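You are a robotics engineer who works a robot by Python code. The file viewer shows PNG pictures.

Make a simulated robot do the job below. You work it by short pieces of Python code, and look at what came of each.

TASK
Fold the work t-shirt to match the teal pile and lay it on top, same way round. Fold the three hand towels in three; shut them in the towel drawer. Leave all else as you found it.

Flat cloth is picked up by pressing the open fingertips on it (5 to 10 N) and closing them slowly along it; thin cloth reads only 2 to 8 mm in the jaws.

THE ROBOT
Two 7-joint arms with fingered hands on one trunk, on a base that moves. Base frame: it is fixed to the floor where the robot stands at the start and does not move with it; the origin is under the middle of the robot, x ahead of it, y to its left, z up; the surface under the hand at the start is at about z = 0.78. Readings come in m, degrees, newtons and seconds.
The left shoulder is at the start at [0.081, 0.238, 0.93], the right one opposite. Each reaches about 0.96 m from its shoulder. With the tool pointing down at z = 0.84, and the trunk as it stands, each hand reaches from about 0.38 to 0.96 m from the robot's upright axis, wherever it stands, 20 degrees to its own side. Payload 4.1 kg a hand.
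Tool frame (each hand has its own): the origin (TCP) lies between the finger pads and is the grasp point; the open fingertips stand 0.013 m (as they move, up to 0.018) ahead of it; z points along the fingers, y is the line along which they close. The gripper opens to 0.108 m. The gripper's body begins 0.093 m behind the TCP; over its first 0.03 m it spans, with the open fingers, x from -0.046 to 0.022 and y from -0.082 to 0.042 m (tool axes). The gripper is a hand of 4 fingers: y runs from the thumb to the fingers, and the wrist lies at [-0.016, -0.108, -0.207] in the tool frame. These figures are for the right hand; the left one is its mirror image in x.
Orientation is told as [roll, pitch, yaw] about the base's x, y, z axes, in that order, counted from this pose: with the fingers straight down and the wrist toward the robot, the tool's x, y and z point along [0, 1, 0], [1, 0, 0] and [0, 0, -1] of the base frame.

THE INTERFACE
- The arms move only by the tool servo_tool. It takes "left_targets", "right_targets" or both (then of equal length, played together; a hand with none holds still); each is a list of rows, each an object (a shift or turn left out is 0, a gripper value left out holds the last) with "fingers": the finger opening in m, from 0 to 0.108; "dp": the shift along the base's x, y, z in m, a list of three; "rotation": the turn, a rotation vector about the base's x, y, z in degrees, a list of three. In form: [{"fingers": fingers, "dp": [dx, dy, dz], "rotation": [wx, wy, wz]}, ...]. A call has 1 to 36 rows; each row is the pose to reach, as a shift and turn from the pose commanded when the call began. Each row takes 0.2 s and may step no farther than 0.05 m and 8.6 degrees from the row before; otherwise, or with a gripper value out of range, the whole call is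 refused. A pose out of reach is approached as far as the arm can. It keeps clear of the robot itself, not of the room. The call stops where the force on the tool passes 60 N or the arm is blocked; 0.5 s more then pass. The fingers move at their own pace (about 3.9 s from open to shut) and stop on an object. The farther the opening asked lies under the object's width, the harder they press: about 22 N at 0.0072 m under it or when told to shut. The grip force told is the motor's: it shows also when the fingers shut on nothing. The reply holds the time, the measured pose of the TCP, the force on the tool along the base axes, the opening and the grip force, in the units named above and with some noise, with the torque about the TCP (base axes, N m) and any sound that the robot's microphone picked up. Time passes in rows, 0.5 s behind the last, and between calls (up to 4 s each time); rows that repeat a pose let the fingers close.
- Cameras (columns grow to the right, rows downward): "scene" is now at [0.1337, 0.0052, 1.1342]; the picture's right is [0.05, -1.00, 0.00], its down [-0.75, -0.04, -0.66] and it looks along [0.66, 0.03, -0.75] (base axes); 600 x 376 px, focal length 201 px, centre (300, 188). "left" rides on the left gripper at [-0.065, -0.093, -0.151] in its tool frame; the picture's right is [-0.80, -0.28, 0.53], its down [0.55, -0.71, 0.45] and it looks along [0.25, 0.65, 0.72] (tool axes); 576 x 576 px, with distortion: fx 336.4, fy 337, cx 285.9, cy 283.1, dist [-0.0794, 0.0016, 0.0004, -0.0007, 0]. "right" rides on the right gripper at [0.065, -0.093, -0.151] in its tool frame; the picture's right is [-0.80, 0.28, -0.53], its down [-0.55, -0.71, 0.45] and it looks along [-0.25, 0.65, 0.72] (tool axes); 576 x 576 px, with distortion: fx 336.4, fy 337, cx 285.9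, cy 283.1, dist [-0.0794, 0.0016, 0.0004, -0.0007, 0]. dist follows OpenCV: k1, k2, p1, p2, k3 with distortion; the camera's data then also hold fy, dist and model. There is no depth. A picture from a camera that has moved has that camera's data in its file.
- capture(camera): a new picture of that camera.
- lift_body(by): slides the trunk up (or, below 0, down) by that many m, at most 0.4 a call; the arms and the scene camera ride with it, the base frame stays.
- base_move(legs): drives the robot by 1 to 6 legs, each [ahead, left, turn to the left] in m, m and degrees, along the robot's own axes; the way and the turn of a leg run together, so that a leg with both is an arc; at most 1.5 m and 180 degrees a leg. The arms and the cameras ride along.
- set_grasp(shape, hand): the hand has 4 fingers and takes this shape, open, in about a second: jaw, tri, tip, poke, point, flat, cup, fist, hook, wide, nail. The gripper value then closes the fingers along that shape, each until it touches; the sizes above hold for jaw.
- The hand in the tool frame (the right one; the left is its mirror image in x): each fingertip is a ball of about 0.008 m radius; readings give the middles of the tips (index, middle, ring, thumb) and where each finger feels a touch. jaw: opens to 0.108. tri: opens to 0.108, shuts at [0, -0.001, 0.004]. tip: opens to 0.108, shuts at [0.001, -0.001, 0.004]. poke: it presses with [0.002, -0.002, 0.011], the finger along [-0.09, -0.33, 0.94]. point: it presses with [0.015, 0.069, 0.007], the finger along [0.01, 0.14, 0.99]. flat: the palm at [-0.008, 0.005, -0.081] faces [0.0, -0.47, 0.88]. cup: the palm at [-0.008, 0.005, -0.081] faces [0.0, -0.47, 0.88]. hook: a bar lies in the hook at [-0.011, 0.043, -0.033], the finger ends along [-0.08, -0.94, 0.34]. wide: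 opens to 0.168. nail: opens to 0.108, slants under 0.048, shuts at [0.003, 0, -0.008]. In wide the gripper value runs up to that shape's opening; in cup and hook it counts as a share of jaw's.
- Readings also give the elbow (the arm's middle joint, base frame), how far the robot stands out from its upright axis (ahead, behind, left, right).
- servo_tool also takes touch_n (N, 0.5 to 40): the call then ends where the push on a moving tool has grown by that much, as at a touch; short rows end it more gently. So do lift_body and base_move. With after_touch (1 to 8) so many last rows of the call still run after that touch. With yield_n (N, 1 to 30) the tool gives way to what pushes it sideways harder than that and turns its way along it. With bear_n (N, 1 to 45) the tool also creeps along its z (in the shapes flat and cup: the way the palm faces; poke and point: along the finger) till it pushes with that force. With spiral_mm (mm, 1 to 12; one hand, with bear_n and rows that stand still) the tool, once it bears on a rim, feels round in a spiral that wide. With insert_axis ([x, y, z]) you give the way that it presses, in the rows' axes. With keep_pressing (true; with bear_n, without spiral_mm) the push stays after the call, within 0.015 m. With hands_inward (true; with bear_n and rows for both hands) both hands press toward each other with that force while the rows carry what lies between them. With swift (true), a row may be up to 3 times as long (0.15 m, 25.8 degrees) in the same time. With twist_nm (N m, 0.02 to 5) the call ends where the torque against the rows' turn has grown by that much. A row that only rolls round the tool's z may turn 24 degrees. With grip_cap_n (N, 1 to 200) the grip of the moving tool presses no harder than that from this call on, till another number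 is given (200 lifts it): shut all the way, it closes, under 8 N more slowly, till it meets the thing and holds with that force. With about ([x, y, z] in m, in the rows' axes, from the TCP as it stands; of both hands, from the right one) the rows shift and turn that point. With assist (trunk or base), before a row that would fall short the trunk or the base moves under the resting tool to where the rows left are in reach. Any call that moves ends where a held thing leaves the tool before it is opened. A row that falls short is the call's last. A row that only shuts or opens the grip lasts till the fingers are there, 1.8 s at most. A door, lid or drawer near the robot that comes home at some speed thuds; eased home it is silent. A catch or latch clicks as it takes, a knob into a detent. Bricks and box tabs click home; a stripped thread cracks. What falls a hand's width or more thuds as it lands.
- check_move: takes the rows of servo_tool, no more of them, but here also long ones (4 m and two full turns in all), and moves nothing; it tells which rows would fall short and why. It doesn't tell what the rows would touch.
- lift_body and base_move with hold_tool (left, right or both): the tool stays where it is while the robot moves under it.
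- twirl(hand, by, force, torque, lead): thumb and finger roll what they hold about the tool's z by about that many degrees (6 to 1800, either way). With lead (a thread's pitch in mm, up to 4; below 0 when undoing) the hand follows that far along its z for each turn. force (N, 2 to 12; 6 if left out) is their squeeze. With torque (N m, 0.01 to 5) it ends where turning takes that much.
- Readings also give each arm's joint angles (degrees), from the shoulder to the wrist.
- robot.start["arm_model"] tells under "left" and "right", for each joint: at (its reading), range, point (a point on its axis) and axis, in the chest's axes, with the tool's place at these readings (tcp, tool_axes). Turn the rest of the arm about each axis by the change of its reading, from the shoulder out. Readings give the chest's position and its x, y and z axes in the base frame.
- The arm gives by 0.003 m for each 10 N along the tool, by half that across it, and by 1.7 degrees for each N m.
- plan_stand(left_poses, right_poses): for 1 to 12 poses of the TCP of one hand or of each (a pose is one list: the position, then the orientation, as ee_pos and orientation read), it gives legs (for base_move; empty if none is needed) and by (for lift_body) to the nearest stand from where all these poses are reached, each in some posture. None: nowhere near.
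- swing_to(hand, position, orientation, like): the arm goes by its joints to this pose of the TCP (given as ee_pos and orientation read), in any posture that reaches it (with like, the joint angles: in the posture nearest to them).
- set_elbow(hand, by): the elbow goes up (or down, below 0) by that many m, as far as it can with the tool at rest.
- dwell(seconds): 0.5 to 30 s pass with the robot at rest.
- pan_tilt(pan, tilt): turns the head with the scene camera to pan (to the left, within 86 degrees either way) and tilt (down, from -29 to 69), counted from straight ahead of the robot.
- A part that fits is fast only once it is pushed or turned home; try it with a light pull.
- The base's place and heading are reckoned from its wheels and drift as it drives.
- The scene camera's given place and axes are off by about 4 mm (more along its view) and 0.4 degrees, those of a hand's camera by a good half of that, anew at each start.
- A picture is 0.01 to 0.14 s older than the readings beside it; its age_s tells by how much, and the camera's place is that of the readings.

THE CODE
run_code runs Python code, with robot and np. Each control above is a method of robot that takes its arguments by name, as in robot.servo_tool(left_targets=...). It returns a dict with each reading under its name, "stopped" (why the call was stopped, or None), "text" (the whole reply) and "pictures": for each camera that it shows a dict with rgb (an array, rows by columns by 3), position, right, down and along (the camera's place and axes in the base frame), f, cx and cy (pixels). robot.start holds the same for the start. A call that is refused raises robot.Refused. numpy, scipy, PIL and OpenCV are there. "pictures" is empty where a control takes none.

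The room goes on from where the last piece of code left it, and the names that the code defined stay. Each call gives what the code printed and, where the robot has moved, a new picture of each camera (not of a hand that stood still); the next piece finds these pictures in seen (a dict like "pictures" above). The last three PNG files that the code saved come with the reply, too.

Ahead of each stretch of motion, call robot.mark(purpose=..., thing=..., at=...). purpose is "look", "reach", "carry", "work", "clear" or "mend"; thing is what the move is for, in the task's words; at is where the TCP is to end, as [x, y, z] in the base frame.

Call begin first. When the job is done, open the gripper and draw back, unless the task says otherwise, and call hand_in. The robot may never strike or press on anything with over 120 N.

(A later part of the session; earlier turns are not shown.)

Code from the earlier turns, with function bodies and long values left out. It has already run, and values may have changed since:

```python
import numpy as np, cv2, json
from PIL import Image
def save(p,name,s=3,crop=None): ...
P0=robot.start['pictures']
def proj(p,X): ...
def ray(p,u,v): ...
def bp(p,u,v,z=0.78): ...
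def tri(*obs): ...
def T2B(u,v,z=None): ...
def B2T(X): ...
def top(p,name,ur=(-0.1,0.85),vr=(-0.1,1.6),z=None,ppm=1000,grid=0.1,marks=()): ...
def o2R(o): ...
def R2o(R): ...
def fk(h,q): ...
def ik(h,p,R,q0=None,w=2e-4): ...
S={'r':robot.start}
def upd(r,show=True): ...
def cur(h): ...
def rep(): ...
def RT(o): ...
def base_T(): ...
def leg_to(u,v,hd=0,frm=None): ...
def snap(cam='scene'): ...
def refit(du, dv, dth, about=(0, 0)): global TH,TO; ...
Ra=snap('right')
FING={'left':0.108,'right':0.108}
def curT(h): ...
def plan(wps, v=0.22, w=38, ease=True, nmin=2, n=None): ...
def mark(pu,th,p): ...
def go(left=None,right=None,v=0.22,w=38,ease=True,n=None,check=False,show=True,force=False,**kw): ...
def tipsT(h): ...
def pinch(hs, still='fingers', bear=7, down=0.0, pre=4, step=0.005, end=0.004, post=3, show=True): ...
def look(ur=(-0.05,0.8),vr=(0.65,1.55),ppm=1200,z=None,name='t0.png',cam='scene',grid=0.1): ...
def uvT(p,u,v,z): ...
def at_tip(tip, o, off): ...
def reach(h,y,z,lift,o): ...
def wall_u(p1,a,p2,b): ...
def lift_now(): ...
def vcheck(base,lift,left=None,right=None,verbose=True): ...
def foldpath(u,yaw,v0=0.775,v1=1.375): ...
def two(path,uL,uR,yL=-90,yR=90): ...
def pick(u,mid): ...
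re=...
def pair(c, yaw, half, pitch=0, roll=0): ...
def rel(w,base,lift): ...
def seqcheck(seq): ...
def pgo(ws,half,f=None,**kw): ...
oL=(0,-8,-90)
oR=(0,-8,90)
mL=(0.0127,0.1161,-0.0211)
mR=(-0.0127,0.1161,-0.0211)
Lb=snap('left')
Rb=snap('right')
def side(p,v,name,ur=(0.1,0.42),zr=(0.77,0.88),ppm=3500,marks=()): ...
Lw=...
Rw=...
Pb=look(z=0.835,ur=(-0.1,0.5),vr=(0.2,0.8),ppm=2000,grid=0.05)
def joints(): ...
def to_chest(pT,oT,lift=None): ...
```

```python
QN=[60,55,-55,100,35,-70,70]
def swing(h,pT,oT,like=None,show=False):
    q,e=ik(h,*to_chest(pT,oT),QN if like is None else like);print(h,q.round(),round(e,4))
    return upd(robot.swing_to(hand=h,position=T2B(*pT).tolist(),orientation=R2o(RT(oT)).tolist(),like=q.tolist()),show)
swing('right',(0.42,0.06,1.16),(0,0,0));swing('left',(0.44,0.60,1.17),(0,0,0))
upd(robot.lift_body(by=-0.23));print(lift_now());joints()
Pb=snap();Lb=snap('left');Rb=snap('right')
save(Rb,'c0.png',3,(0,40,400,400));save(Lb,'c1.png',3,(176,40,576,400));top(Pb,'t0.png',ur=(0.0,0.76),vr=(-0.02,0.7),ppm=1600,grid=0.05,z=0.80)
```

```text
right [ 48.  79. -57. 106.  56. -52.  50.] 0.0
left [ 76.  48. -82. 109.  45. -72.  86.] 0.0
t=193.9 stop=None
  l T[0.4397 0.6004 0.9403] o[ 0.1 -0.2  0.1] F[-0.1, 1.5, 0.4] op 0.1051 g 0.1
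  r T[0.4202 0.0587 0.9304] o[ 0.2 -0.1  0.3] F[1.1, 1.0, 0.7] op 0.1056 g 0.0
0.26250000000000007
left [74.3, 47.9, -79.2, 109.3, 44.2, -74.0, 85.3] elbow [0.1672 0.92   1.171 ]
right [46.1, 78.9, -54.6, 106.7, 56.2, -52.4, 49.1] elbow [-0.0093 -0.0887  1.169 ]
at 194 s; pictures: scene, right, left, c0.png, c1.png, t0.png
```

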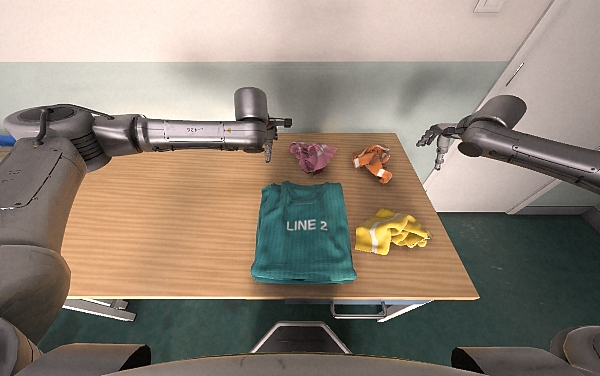

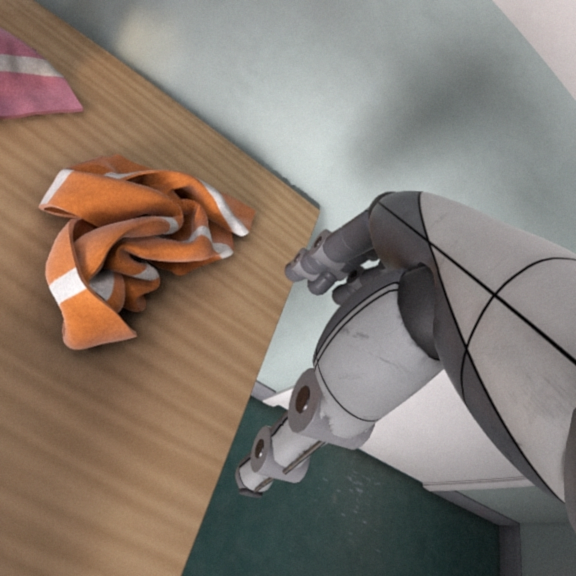

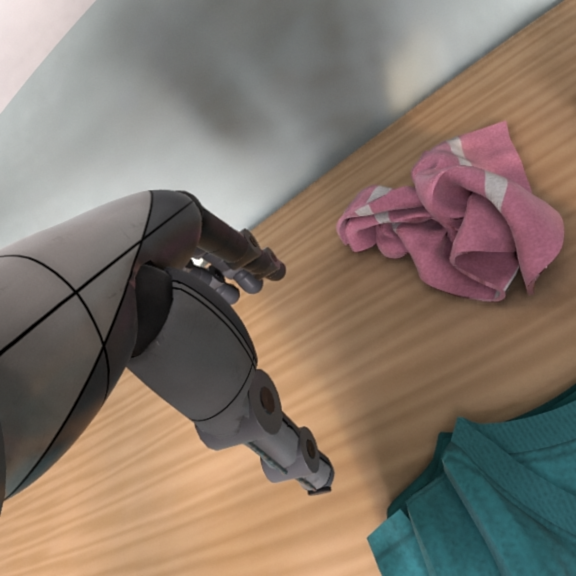

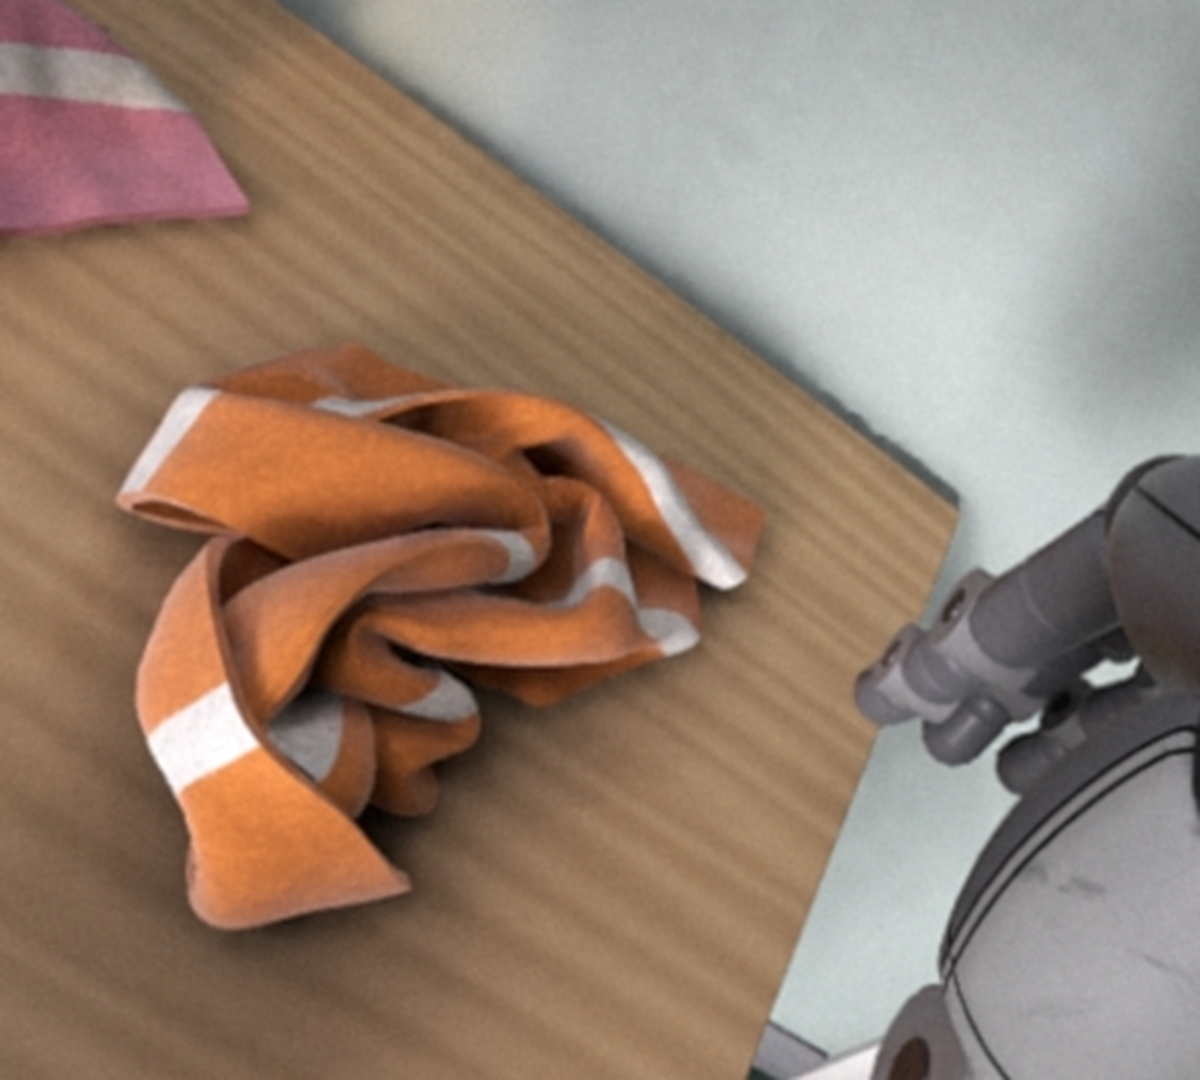

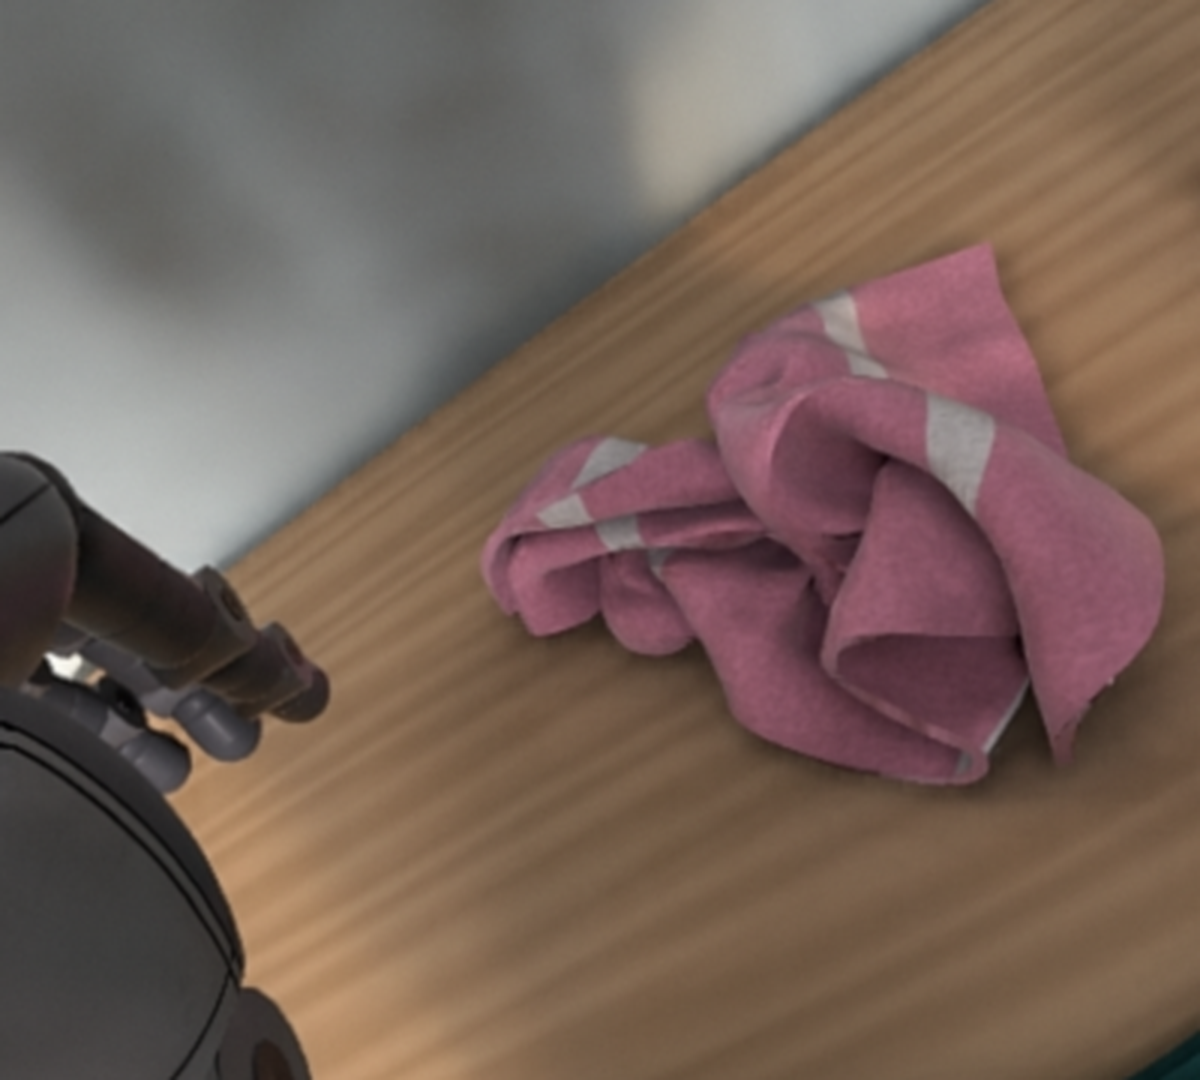

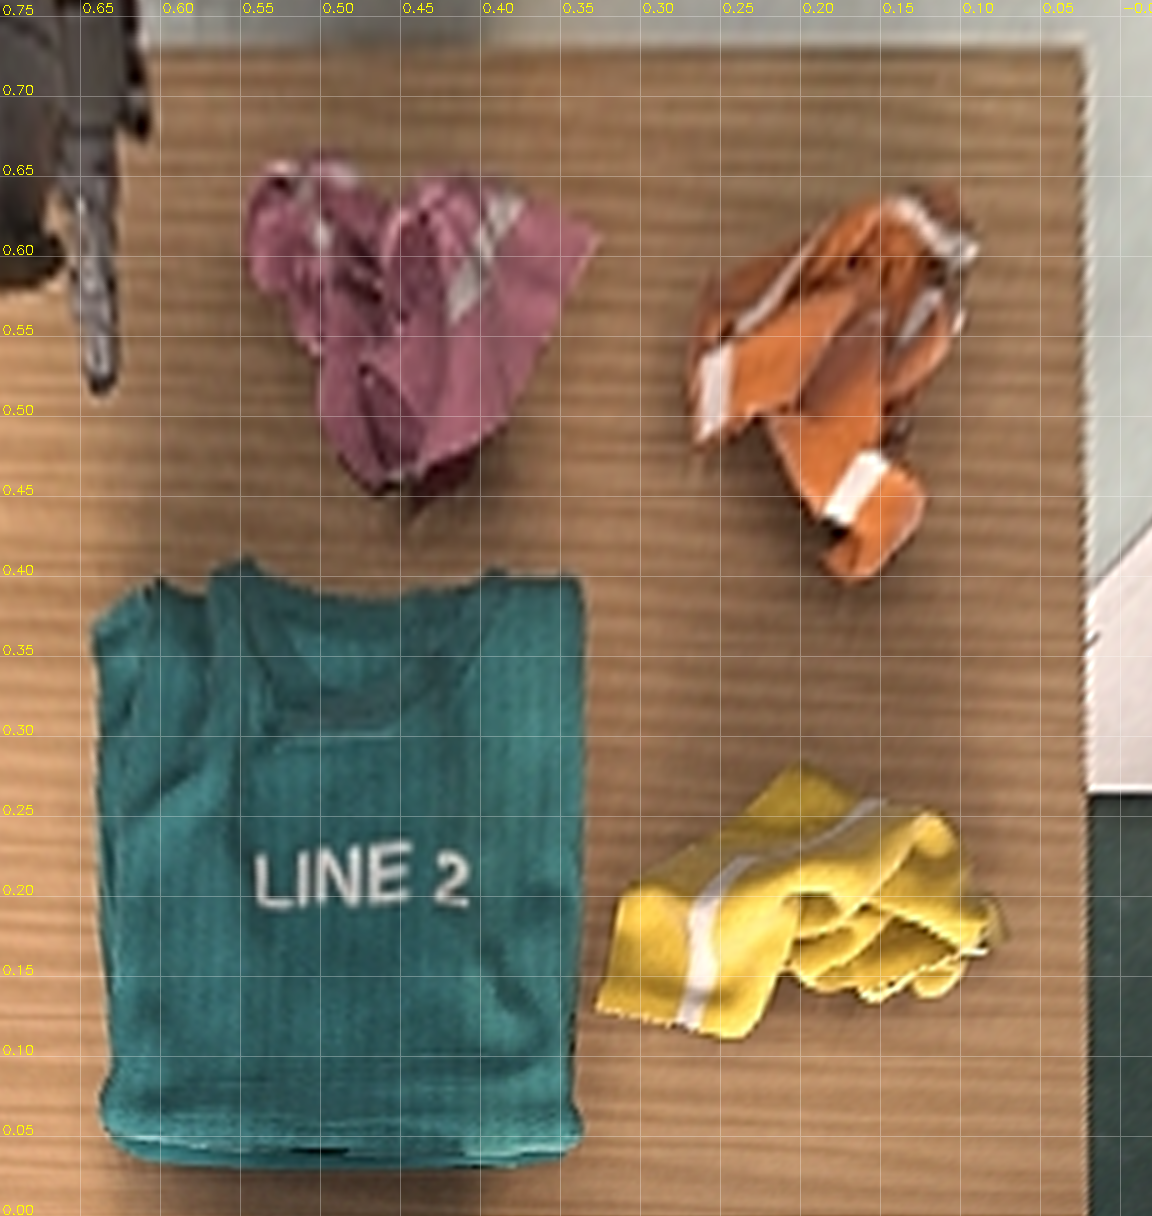

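```python
save(Pb,'c0.png',14,(280,130,350,185))
def epi(p1,uv1,p2,zs=(0.78,0.79,0.80,0.81,0.82,0.83,0.84,0.85,0.86)):
    return [(z,B2T(bp(p1,*uv1,z))[:2].round(4).tolist(),proj(p2,bp(p1,*uv1,z)).round(1).tolist()) for z in zs]
def epishow(p1,uvs,p2,name,crop,s=10,zs=np.arange(0.78,0.88,0.01)):
    im=np.array(Image.fromarray(p2['rgb']).crop(crop).resize((int((crop[2]-crop[0])*s),int((crop[3]-crop[1])*s)),Image.LANCZOS))
    cols=[(0,255,0),(0,255,255),(255,255,0),(0,120,255),(255,255,255),(255,0,0)]
    for k,uv in enumerate(uvs):
        for z in zs:
            q=(proj(p2,bp(p1,*uv,z))-np.array(crop[:2]))*s
            if np.all(np.isfinite(q)):
                cv2.circle(im,(int(q[0]),int(q[1])),2,cols[k%6],-1)
                if round(z*100)%2==0: cv2.putText(im,'%d'%round(z*100),(int(q[0])+3,int(q[1])-3),0,0.4,cols[k%6],1)
    Image.fromarray(im).save(name)
epishow(Lb,[(529.3,295),(501.3,210),(563,235),(547,268)],Pb,'c1.png',(280,130,350,190),16)
print(B2T(bp(Lb,506,121.5,0.782)),B2T(bp(Rb,82.5,111,0.782)),B2T(tri((Lb,506,121.5),(Rb,82.5,111))[0]))
top(Lb,'t0.png',ur=(0.38,0.72),vr=(0.28,0.6),ppm=3000,grid=0.05,z=0.783)
```

```text
[0.6406 0.3235 0.782 ] [0.6402 0.33   0.782 ] [0.6357 0.3269 0.7867]
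at 194 s; pictures: c0.png, c1.png, t0.png
```

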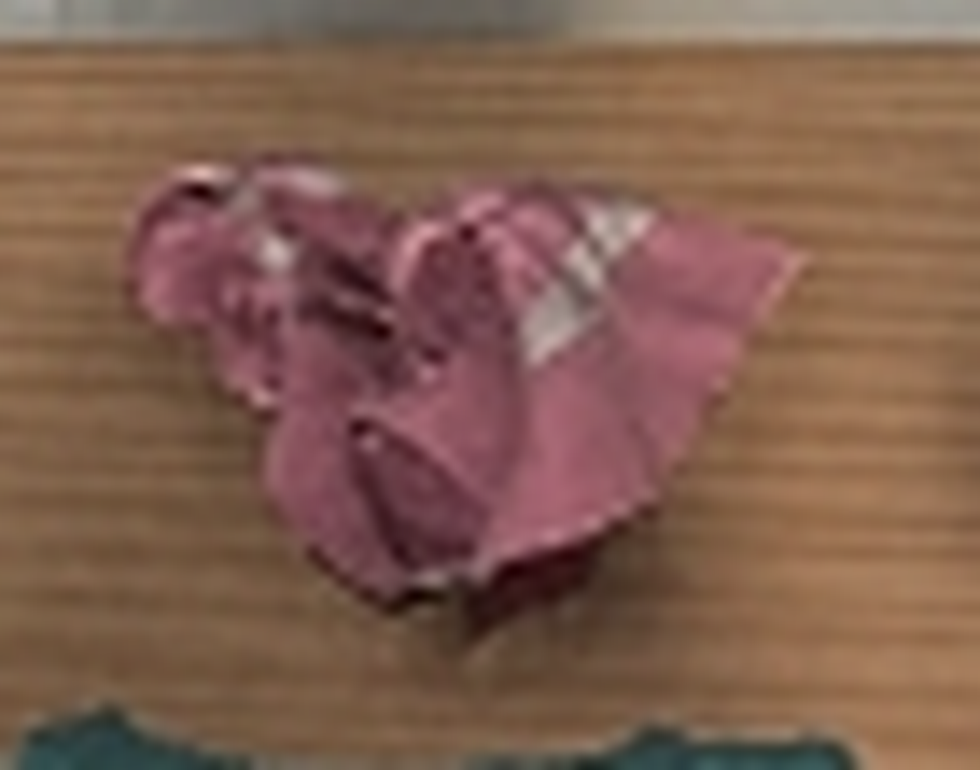

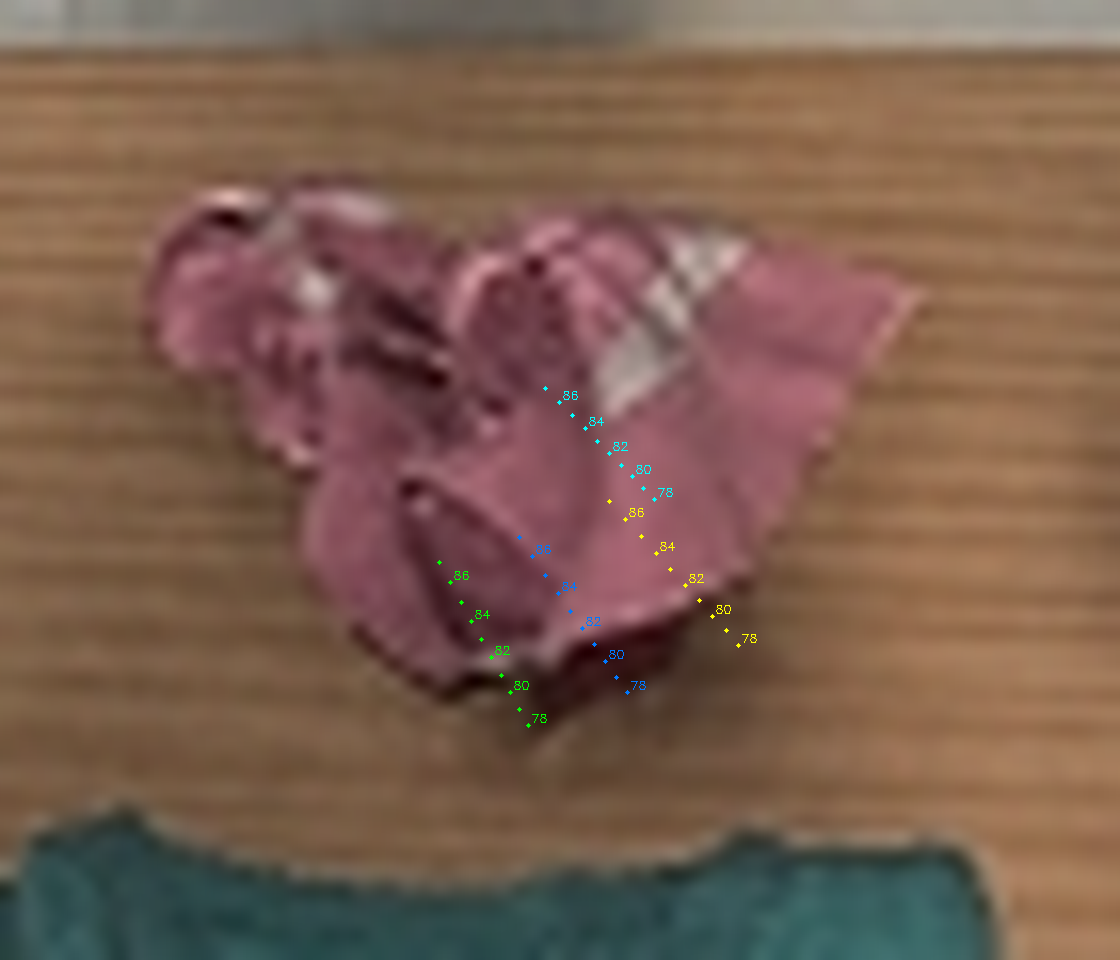

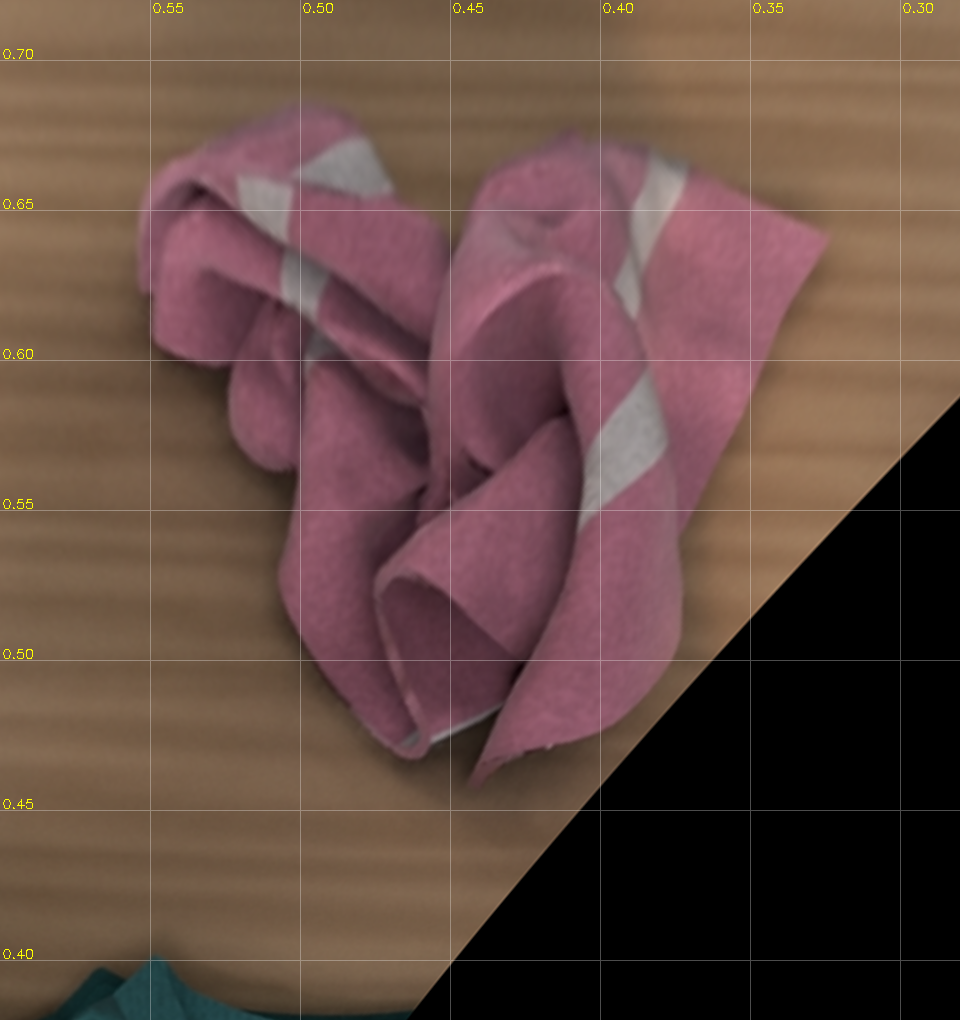

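```python
save(P0['left'],'c0.png',8,(140,60,270,175));save(Ra,'c1.png',8,(355,370,455,460));save(P0['scene'],'c2.png',14,(185,55,255,100))
```

```text
at 194 s; pictures: c0.png, c1.png, c2.png
```

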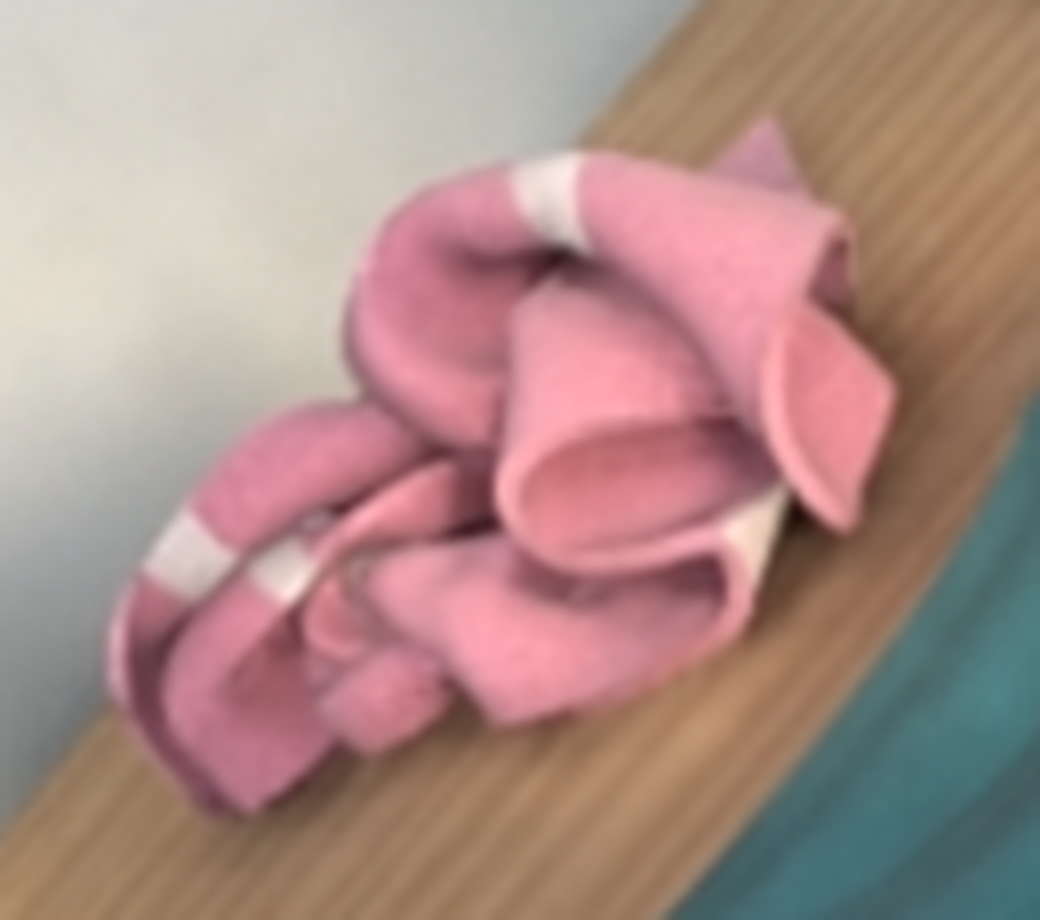

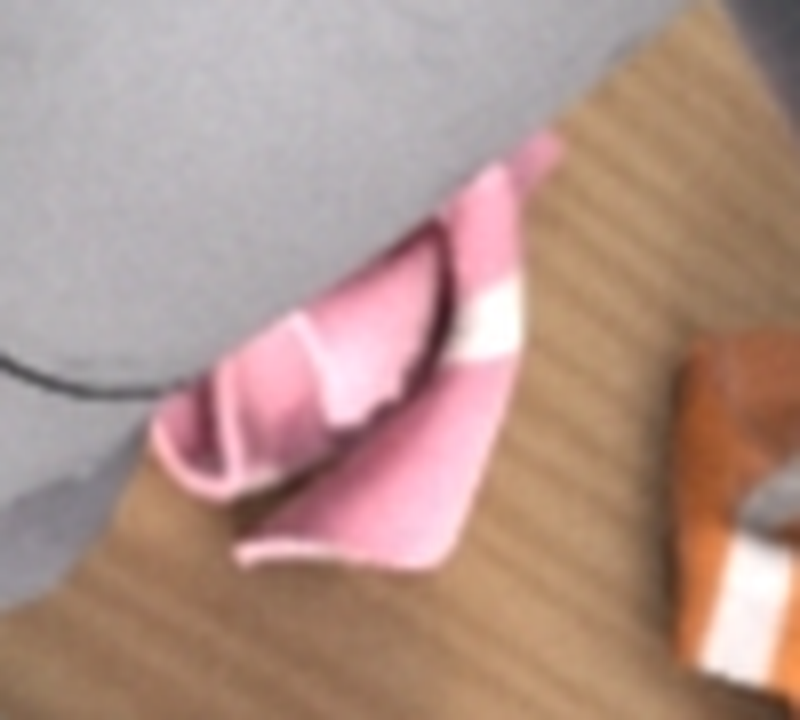

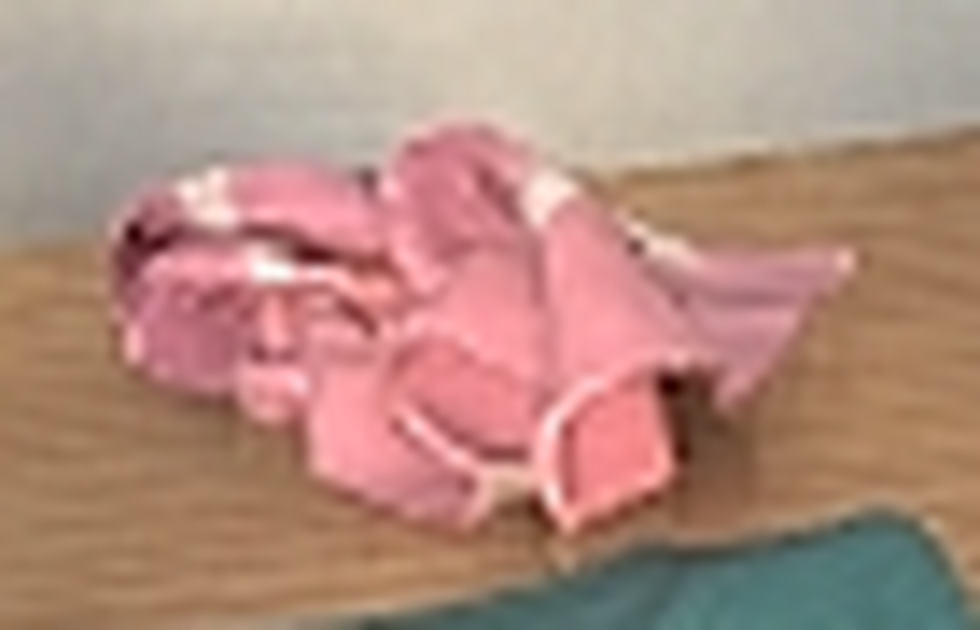

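```python
def short(t): return ' | '.join(re.sub(r'degrees;.*','',l) for l in t.split('\n'))
b=base_T();print(b)
for base in [tuple(b),(-0.23,0.49,0),(-0.245,0.52,15)]:
  for lift in (0.26,0.14):
    print(np.round(base,2),lift,[ (y,'short' not in vcheck(base,lift,None,[((0.55,0.3,0.93),(0,0,y/2)),((0.632,0.362,0.794),(0,0,y))],verbose=False)) for y in (20,35,50,64)])
```

```text
[-0.2556  0.4929  0.15  ]
[-0.26  0.49  0.15] 0.26 [(20, True), (35, False), (50, False), (64, False)]
[-0.26  0.49  0.15] 0.14 [(20, True), (35, True), (50, False), (64, False)]
[-0.23  0.49  0.  ] 0.26 [(20, True), (35, True), (50, False), (64, False)]
[-0.23  0.49  0.  ] 0.14 [(20, True), (35, True), (50, True), (64, False)]
[-0.24  0.52 15.  ] 0.26 [(20, True), (35, True), (50, True), (64, True)]
[-0.24  0.52 15.  ] 0.14 [(20, True), (35, True), (50, True), (64, True)]
at 194 s; pictures: scene
```

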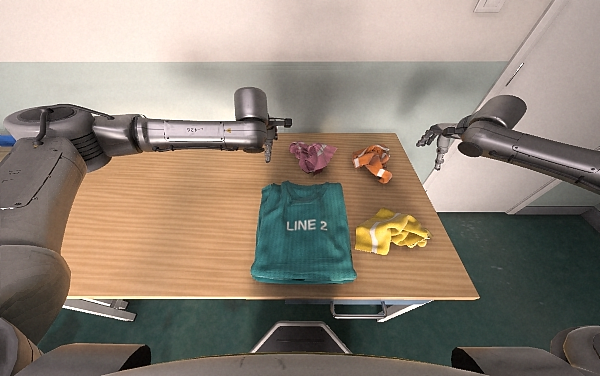

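```python
mark('reach','hand towel (pink)',(0.634,0.358,0.795))
upd(robot.base_move(legs=[leg_to(-0.243,0.52,15)]),False);print(base_T())
FING.update(left=0.105,right=0.105)
go(None,[((0.58,0.31,0.92),(0,0,40),0.05),((0.63,0.352,0.835),(0,0,60),0.035)],v=0.12)
print(tipsT('right'))
Rb=snap('right');top(Rb,'t0.png',ur=(0.5,0.72),vr=(0.26,0.48),ppm=4000,grid=0.05,z=0.783,marks=tipsT('right'))
```

```text
[-0.2412  0.5196 15.15  ]
t=198.6 stop=None
  l T[0.4022 0.8028 0.94  ] o[ 0.1 -0.2 15. ] F[0.3, 1.9, 1.1] op 0.1051 g 0.1
  r T[0.6302 0.3525 0.8348] o[ 0.1  0.2 60. ] F[0.4, -0.5, 0.9] op 0.0355 g 0.1
  right joints allow a turn about the tool's z of: [140.0, -10.0]
[[0.6355 0.3787 0.8303]
 [0.651  0.3691 0.8312]
 [0.6669 0.3614 0.8344]
 [0.6194 0.3292 0.832 ]]
at 199 s; pictures: scene, right, left, t0.png
```

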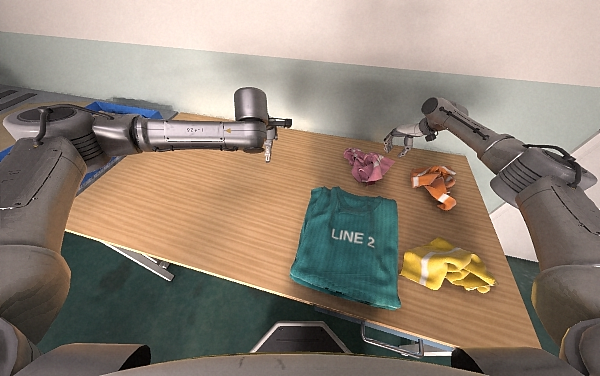

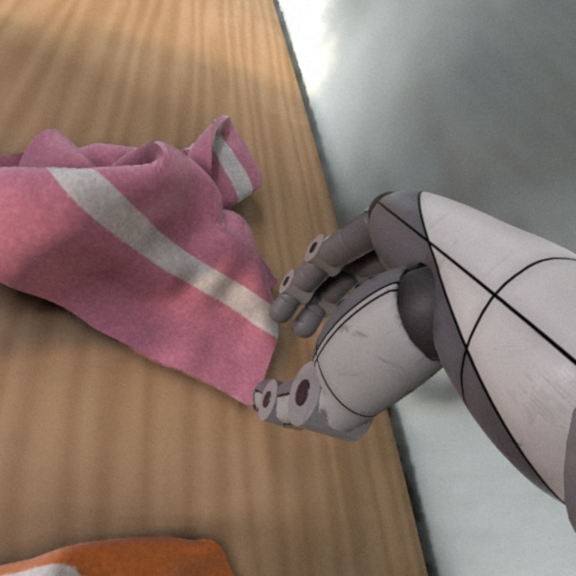

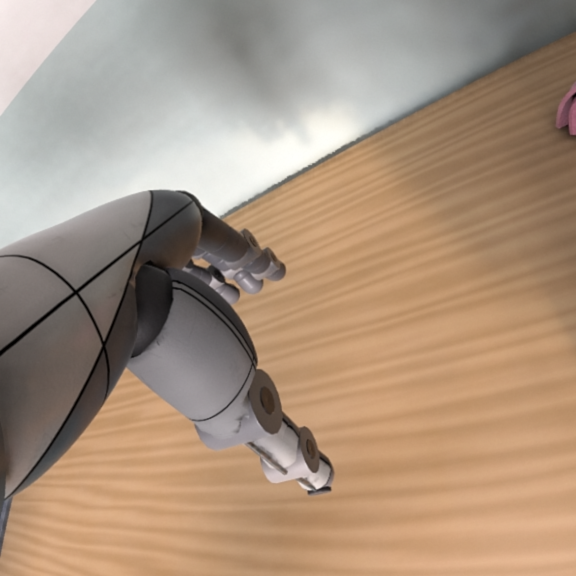

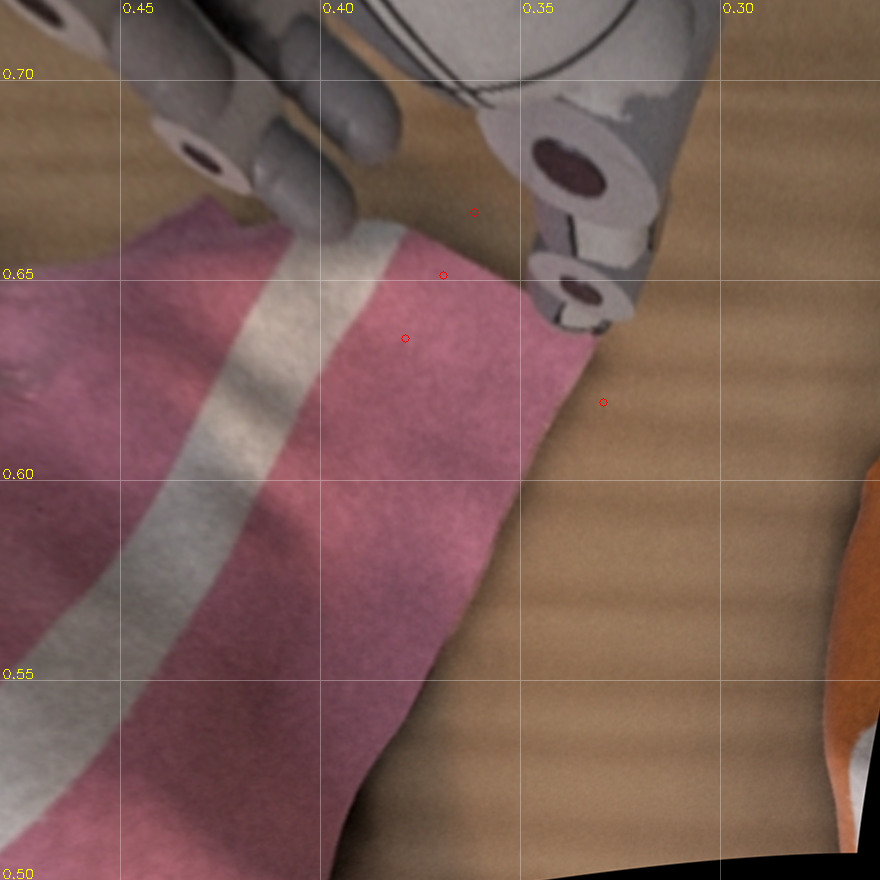

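```python
mark('work','hand towel (pink)',(0.64,0.38,0.794))
go(None,[((0.632,0.366,0.797),(0,-1,60))],v=0.06,show=False)
pinch(['right'],still='fingers',pre=4,bear=7)
print(tipsT('right'))
```

```text
t=203.8 stop=None
  l T[0.4017 0.803  0.9403] o[ 0.1 -0.2 15. ] F[-1.7, -0.8, 0.1] op 0.1051 g 0.1
  r T[0.6408 0.3797 0.7947] o[-0.2 -1.3 60. ] F[0.2, -2.1, 6.7] op 0.0093 g 21.1
  right joints allow a turn about the tool's z of: [130.0, 0.0]
[[0.6396 0.3937 0.7906]
 [0.6553 0.3845 0.7908]
 [0.668  0.3729 0.7951]
 [0.6376 0.3778 0.7941]]
at 204 s; pictures: scene, right
```

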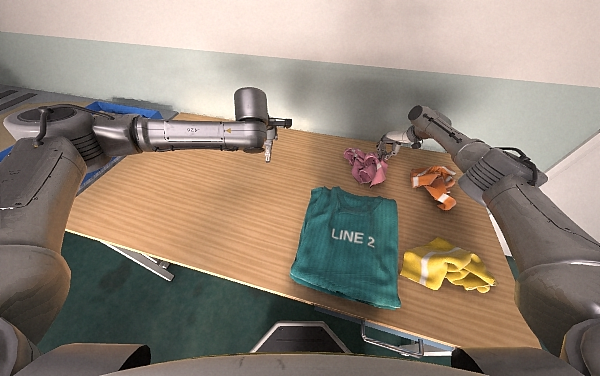

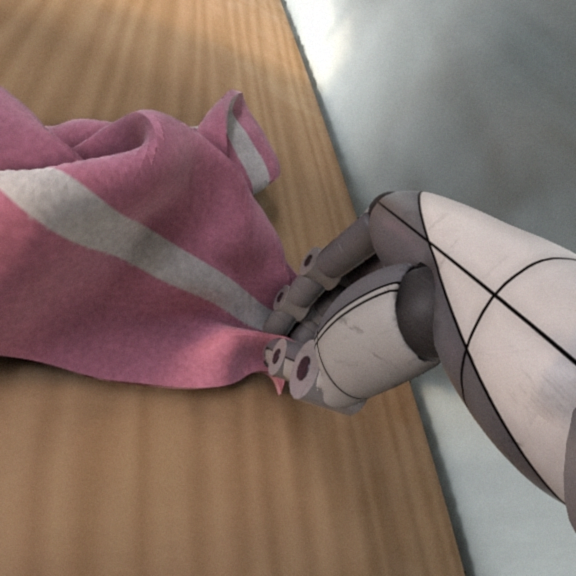

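```python
mark('carry','hand towel (pink)',(0.54,0.55,1.40))
go(None,[((0.635,0.39,0.86),(0,-2,58)),((0.59,0.46,1.02),(0,-12,45)),((0.54,0.55,1.19),(0,-30,25))],v=0.18)
upd(robot.lift_body(by=0.21));joints()
Pb=snap();save(Pb,'s0.png',5,(220,40,440,280))
```

```text
t=208.1 stop=None
  l T[0.4022 0.8031 0.9399] o[ 0.1 -0.2 15. ] F[-0.5, 0.7, 0.5] op 0.1051 g 0.2
  r T[0.5391 0.5497 1.1861] o[  0.2 -29.8  24.6] F[1.4, -0.5, -0.4] op 0.0074 g 22.2
  right joints allow a turn about the tool's z of: [110.0, -210.0]
t=211.3 stop=None
  l T[0.403  0.8028 1.1493] o[ 0.1 -0.1 15. ] F[1.6, 1.5, -0.4] op 0.1051 g 0.1
  r T[0.5401 0.5498 1.395 ] o[  0.3 -29.8  24.8] F[1.3, -1.0, -0.4] op 0.0074 g 21.9
left [74.2, 47.8, -79.5, 109.4, 43.8, -73.9, 85.5] elbow [0.0569 1.0414 1.383 ]
right [66.8, 56.5, -47.4, 112.2, 33.2, -68.0, 61.0] elbow [0.2526 0.1594 1.383 ]
at 211 s; pictures: scene, right, left, s0.png
```

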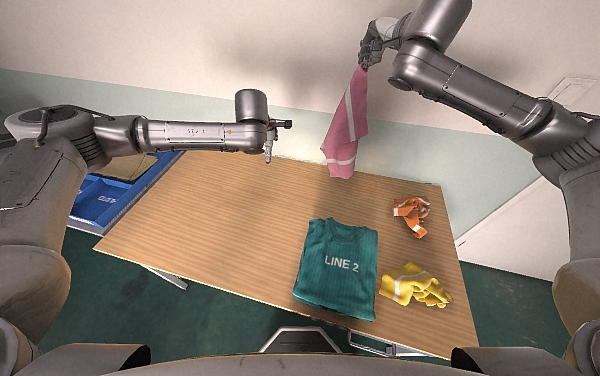

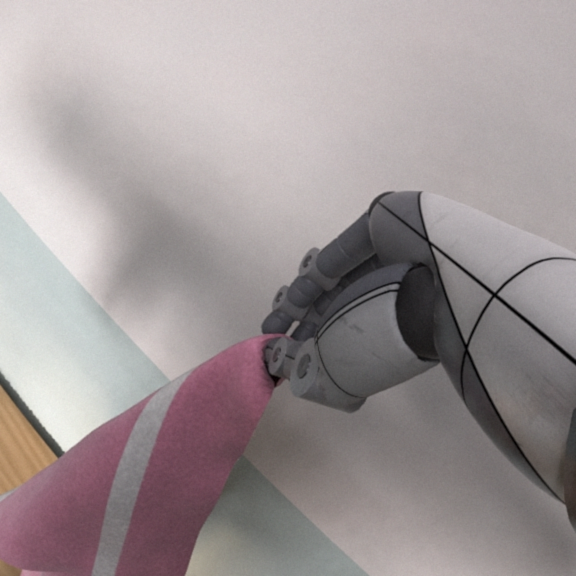

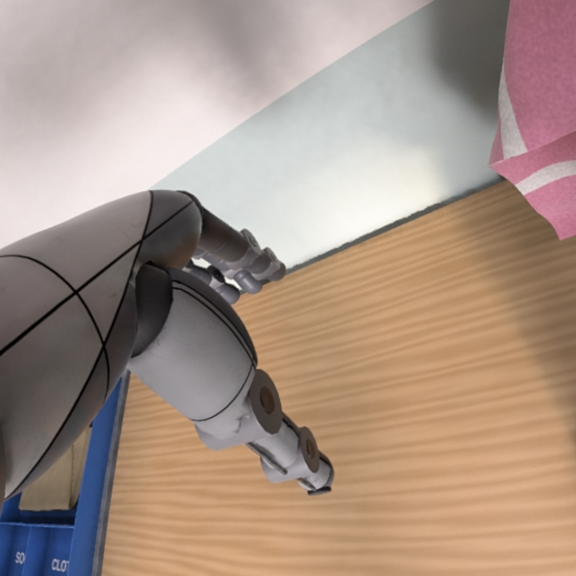

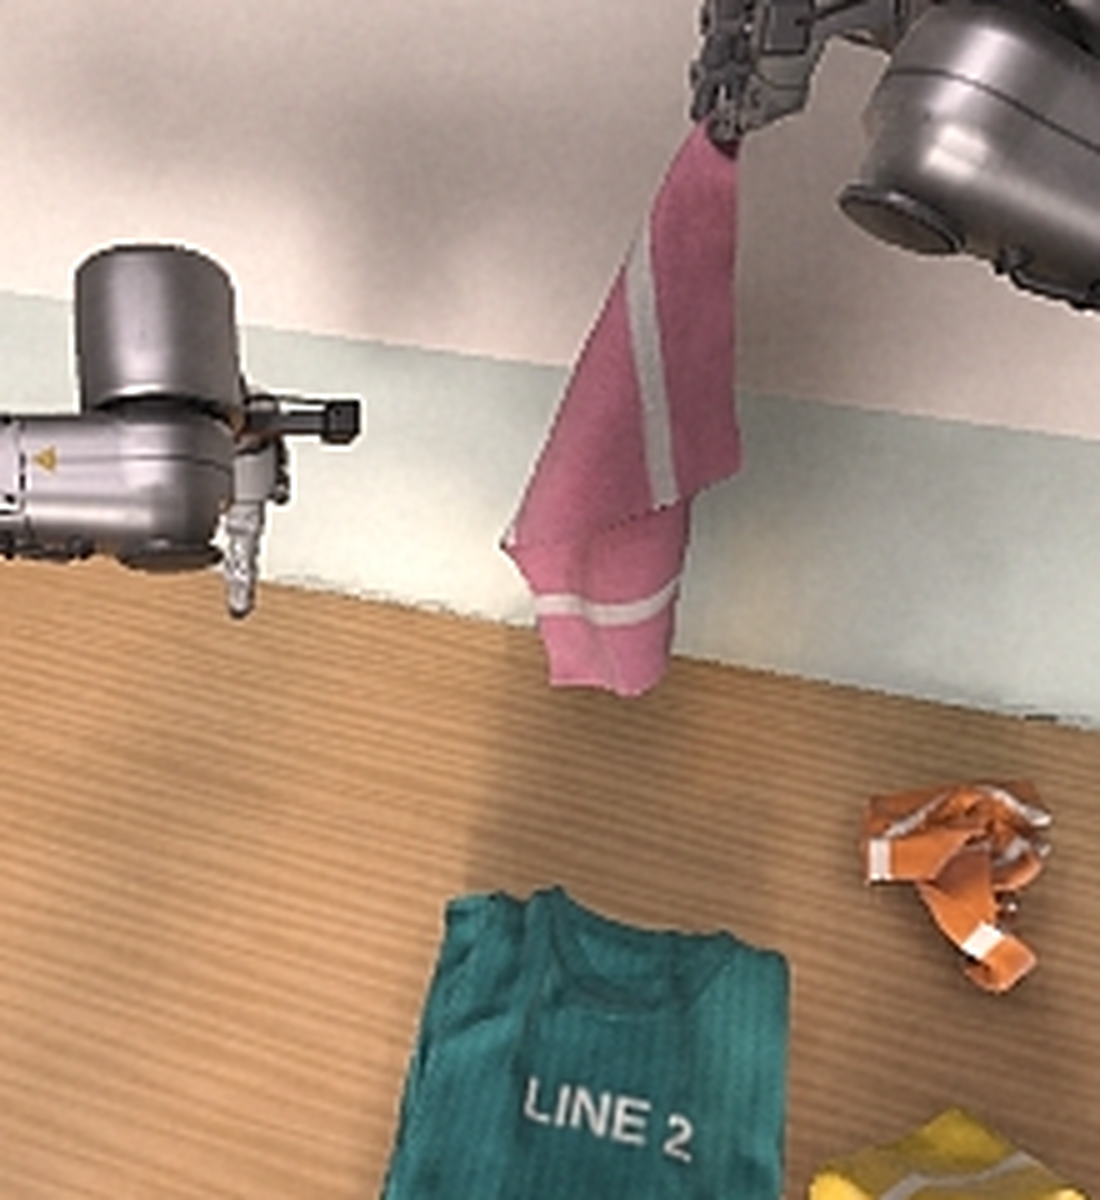

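```python
def at_dist(p,u,v,ref):
    o,d=ray(p,u,v);t=np.linalg.norm((T2B(*ref)-o)[:2])/np.linalg.norm(d[:2]);return B2T(o+t*d)
ref=curT('right')[0]
for n,uv in dict(P2=(740,470),ridge=(503,543),bottom=(630,695),stripe=(662,505)).items(): print(n,at_dist(Pb,220+uv[0]/5,40+uv[1]/5,ref))
def frame(z,y):
    z=np.array(z,float);z/=np.linalg.norm(z);y=np.array(y,float);y-=z*(y@z);y/=np.linalg.norm(y)
    return tuple(R2o(np.c_[np.cross(y,z),y,z]))
def shake(az,el=0,hand='left'):
    a=np.radians(az);e=np.radians(el);z=(np.cos(a)*np.cos(e),np.sin(a)*np.cos(e),np.sin(e))
    y=np.array((-np.sin(a),np.cos(a),0))*(1 if hand=='left' else -1);return frame(z,y)
print(shake(0),shake(20,-20))
for cy in (-0.1,0.0,0.1):
  for cx in (0.6,0.7):
    res=[]
    for yr in (-45,-60,-75,-90):
        az=yr+80
        t=vcheck((0,0,0),0.47,[((cx-0.17,cy+0.1,1.15),shake(az-20,-20)),((cx-0.04,cy,1.15),shake(az,-10))],[((cx,cy,1.39),(0,-20,yr/2)),((cx,cy,1.39),(0,-15,yr))],verbose=False)
        res.append((yr,('L' if 'left hand would' in t else '')+('R' if 'right hand would' in t else '')))
    print(cx,cy,res)
```

```text
P2 [0.5357 0.4819 1.1797]
ridge [0.5343 0.6452 1.0807]
bottom [0.5388 0.5165 0.9293]
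stripe [0.5395 0.5289 1.1374]
(np.float64(-90.0), np.float64(0.0), np.float64(90.0)) (np.float64(-70.0), np.float64(0.0), np.float64(110.0))
0.6 -0.1 [(-45, 'L'), (-60, 'L'), (-75, 'L'), (-90, '')]
0.7 -0.1 [(-45, 'L'), (-60, 'L'), (-75, 'L'), (-90, '')]
0.6 0.0 [(-45, 'L'), (-60, 'L'), (-75, ''), (-90, '')]
0.7 0.0 [(-45, 'L'), (-60, 'L'), (-75, ''), (-90, 'R')]
0.6 0.1 [(-45, 'L'), (-60, ''), (-75, 'R'), (-90, 'LR')]
0.7 0.1 [(-45, 'L'), (-60, ''), (-75, 'R'), (-90, 'R')]
at 217 s; pictures: scene
```

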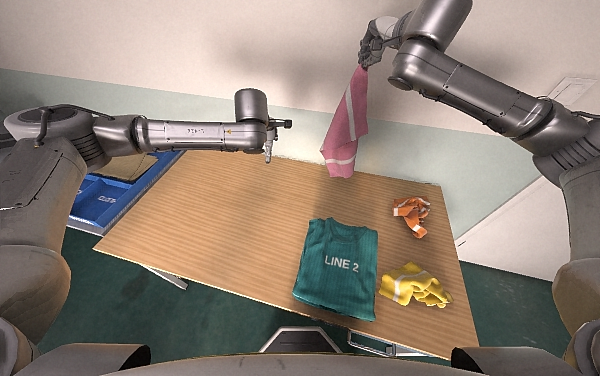

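```python
mark('carry','hand towel (pink)',(0.20,1.19,1.39))
upd(robot.base_move(legs=[leg_to(-0.42,1.25,0)]));b=base_T();print(b)
def RB(x,y,z):
    b=base_T();a=np.radians(b[2]);return (b[0]+x*np.cos(a)-y*np.sin(a),b[1]+x*np.sin(a)+y*np.cos(a),z)
Lw=[(RB(0.55,0.2,1.14),frame((0.5,-0.25,-0.8),(0.6,0.7,0.2)),0.08),(RB(0.47,0.06,1.15),shake(-20,-12),0.06)]
Rw=[(RB(0.70,-0.12,1.39),(0,-22,-40)),(RB(0.63,-0.06,1.39),(0,-15,-88))]
go(Lw,Rw,check=True)
```

```text
t=221.4 stop=None
  l T[0.2749 1.3478 1.1499] o[ 0.1 -0.2 -0.5] F[-0.8, 0.6, -0.2] op 0.1051 g 0.2
  r T[0.3389 1.0677 1.3965] o[  0.2 -29.8   9.3] F[0.7, -1.9, 0.8] op 0.0055 g 21.5
[-0.4227  1.2518 -0.35  ]
16 every row is in reach
at 221 s; pictures: scene, right, left
```

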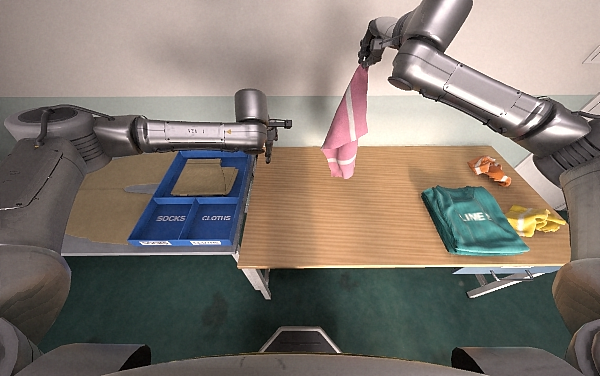

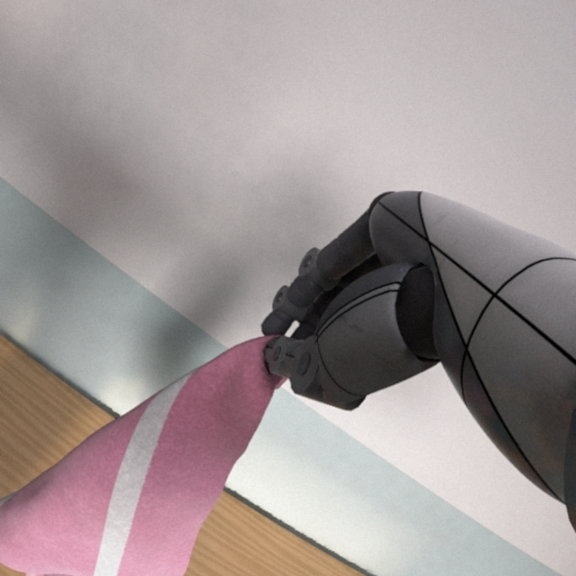

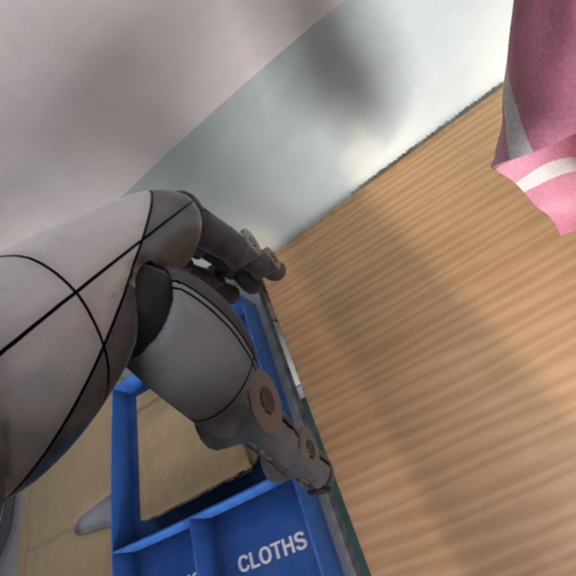

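```python
mark('reach','hand towel (pink)',Lw[-1][0])
go(Lw,Rw);joints()
Pb=snap();Lb=snap('left');Rb=snap('right');save(Pb,'s0.png',5,(200,20,420,280))
```

```text
t=226.0 stop=None
  l T[0.0474 1.3073 1.1506] o[-77.8  -0.2  70.2] F[-1.9, -1.1, -1.1] op 0.0597 g 0.0
  r T[0.2062 1.186  1.3903] o[ -0.3 -15.1 -88. ] F[1.5, 0.2, -0.9] op 0.0027 g 21.9
  left joints allow a turn about the tool's z of: [240.0, -60.0]
  right joints allow a turn about the tool's z of: [20.0, -240.0]
left [11.0, 16.3, -69.1, 122.4, -66.6, -99.2, 153.9] elbow [-0.2622  1.565   1.0351]
right [126.6, 22.6, -107.6, 82.7, 113.1, -115.3, 154.6] elbow [-0.0221  1.0778  1.648 ]
at 226 s; pictures: scene, right, left, s0.png
```

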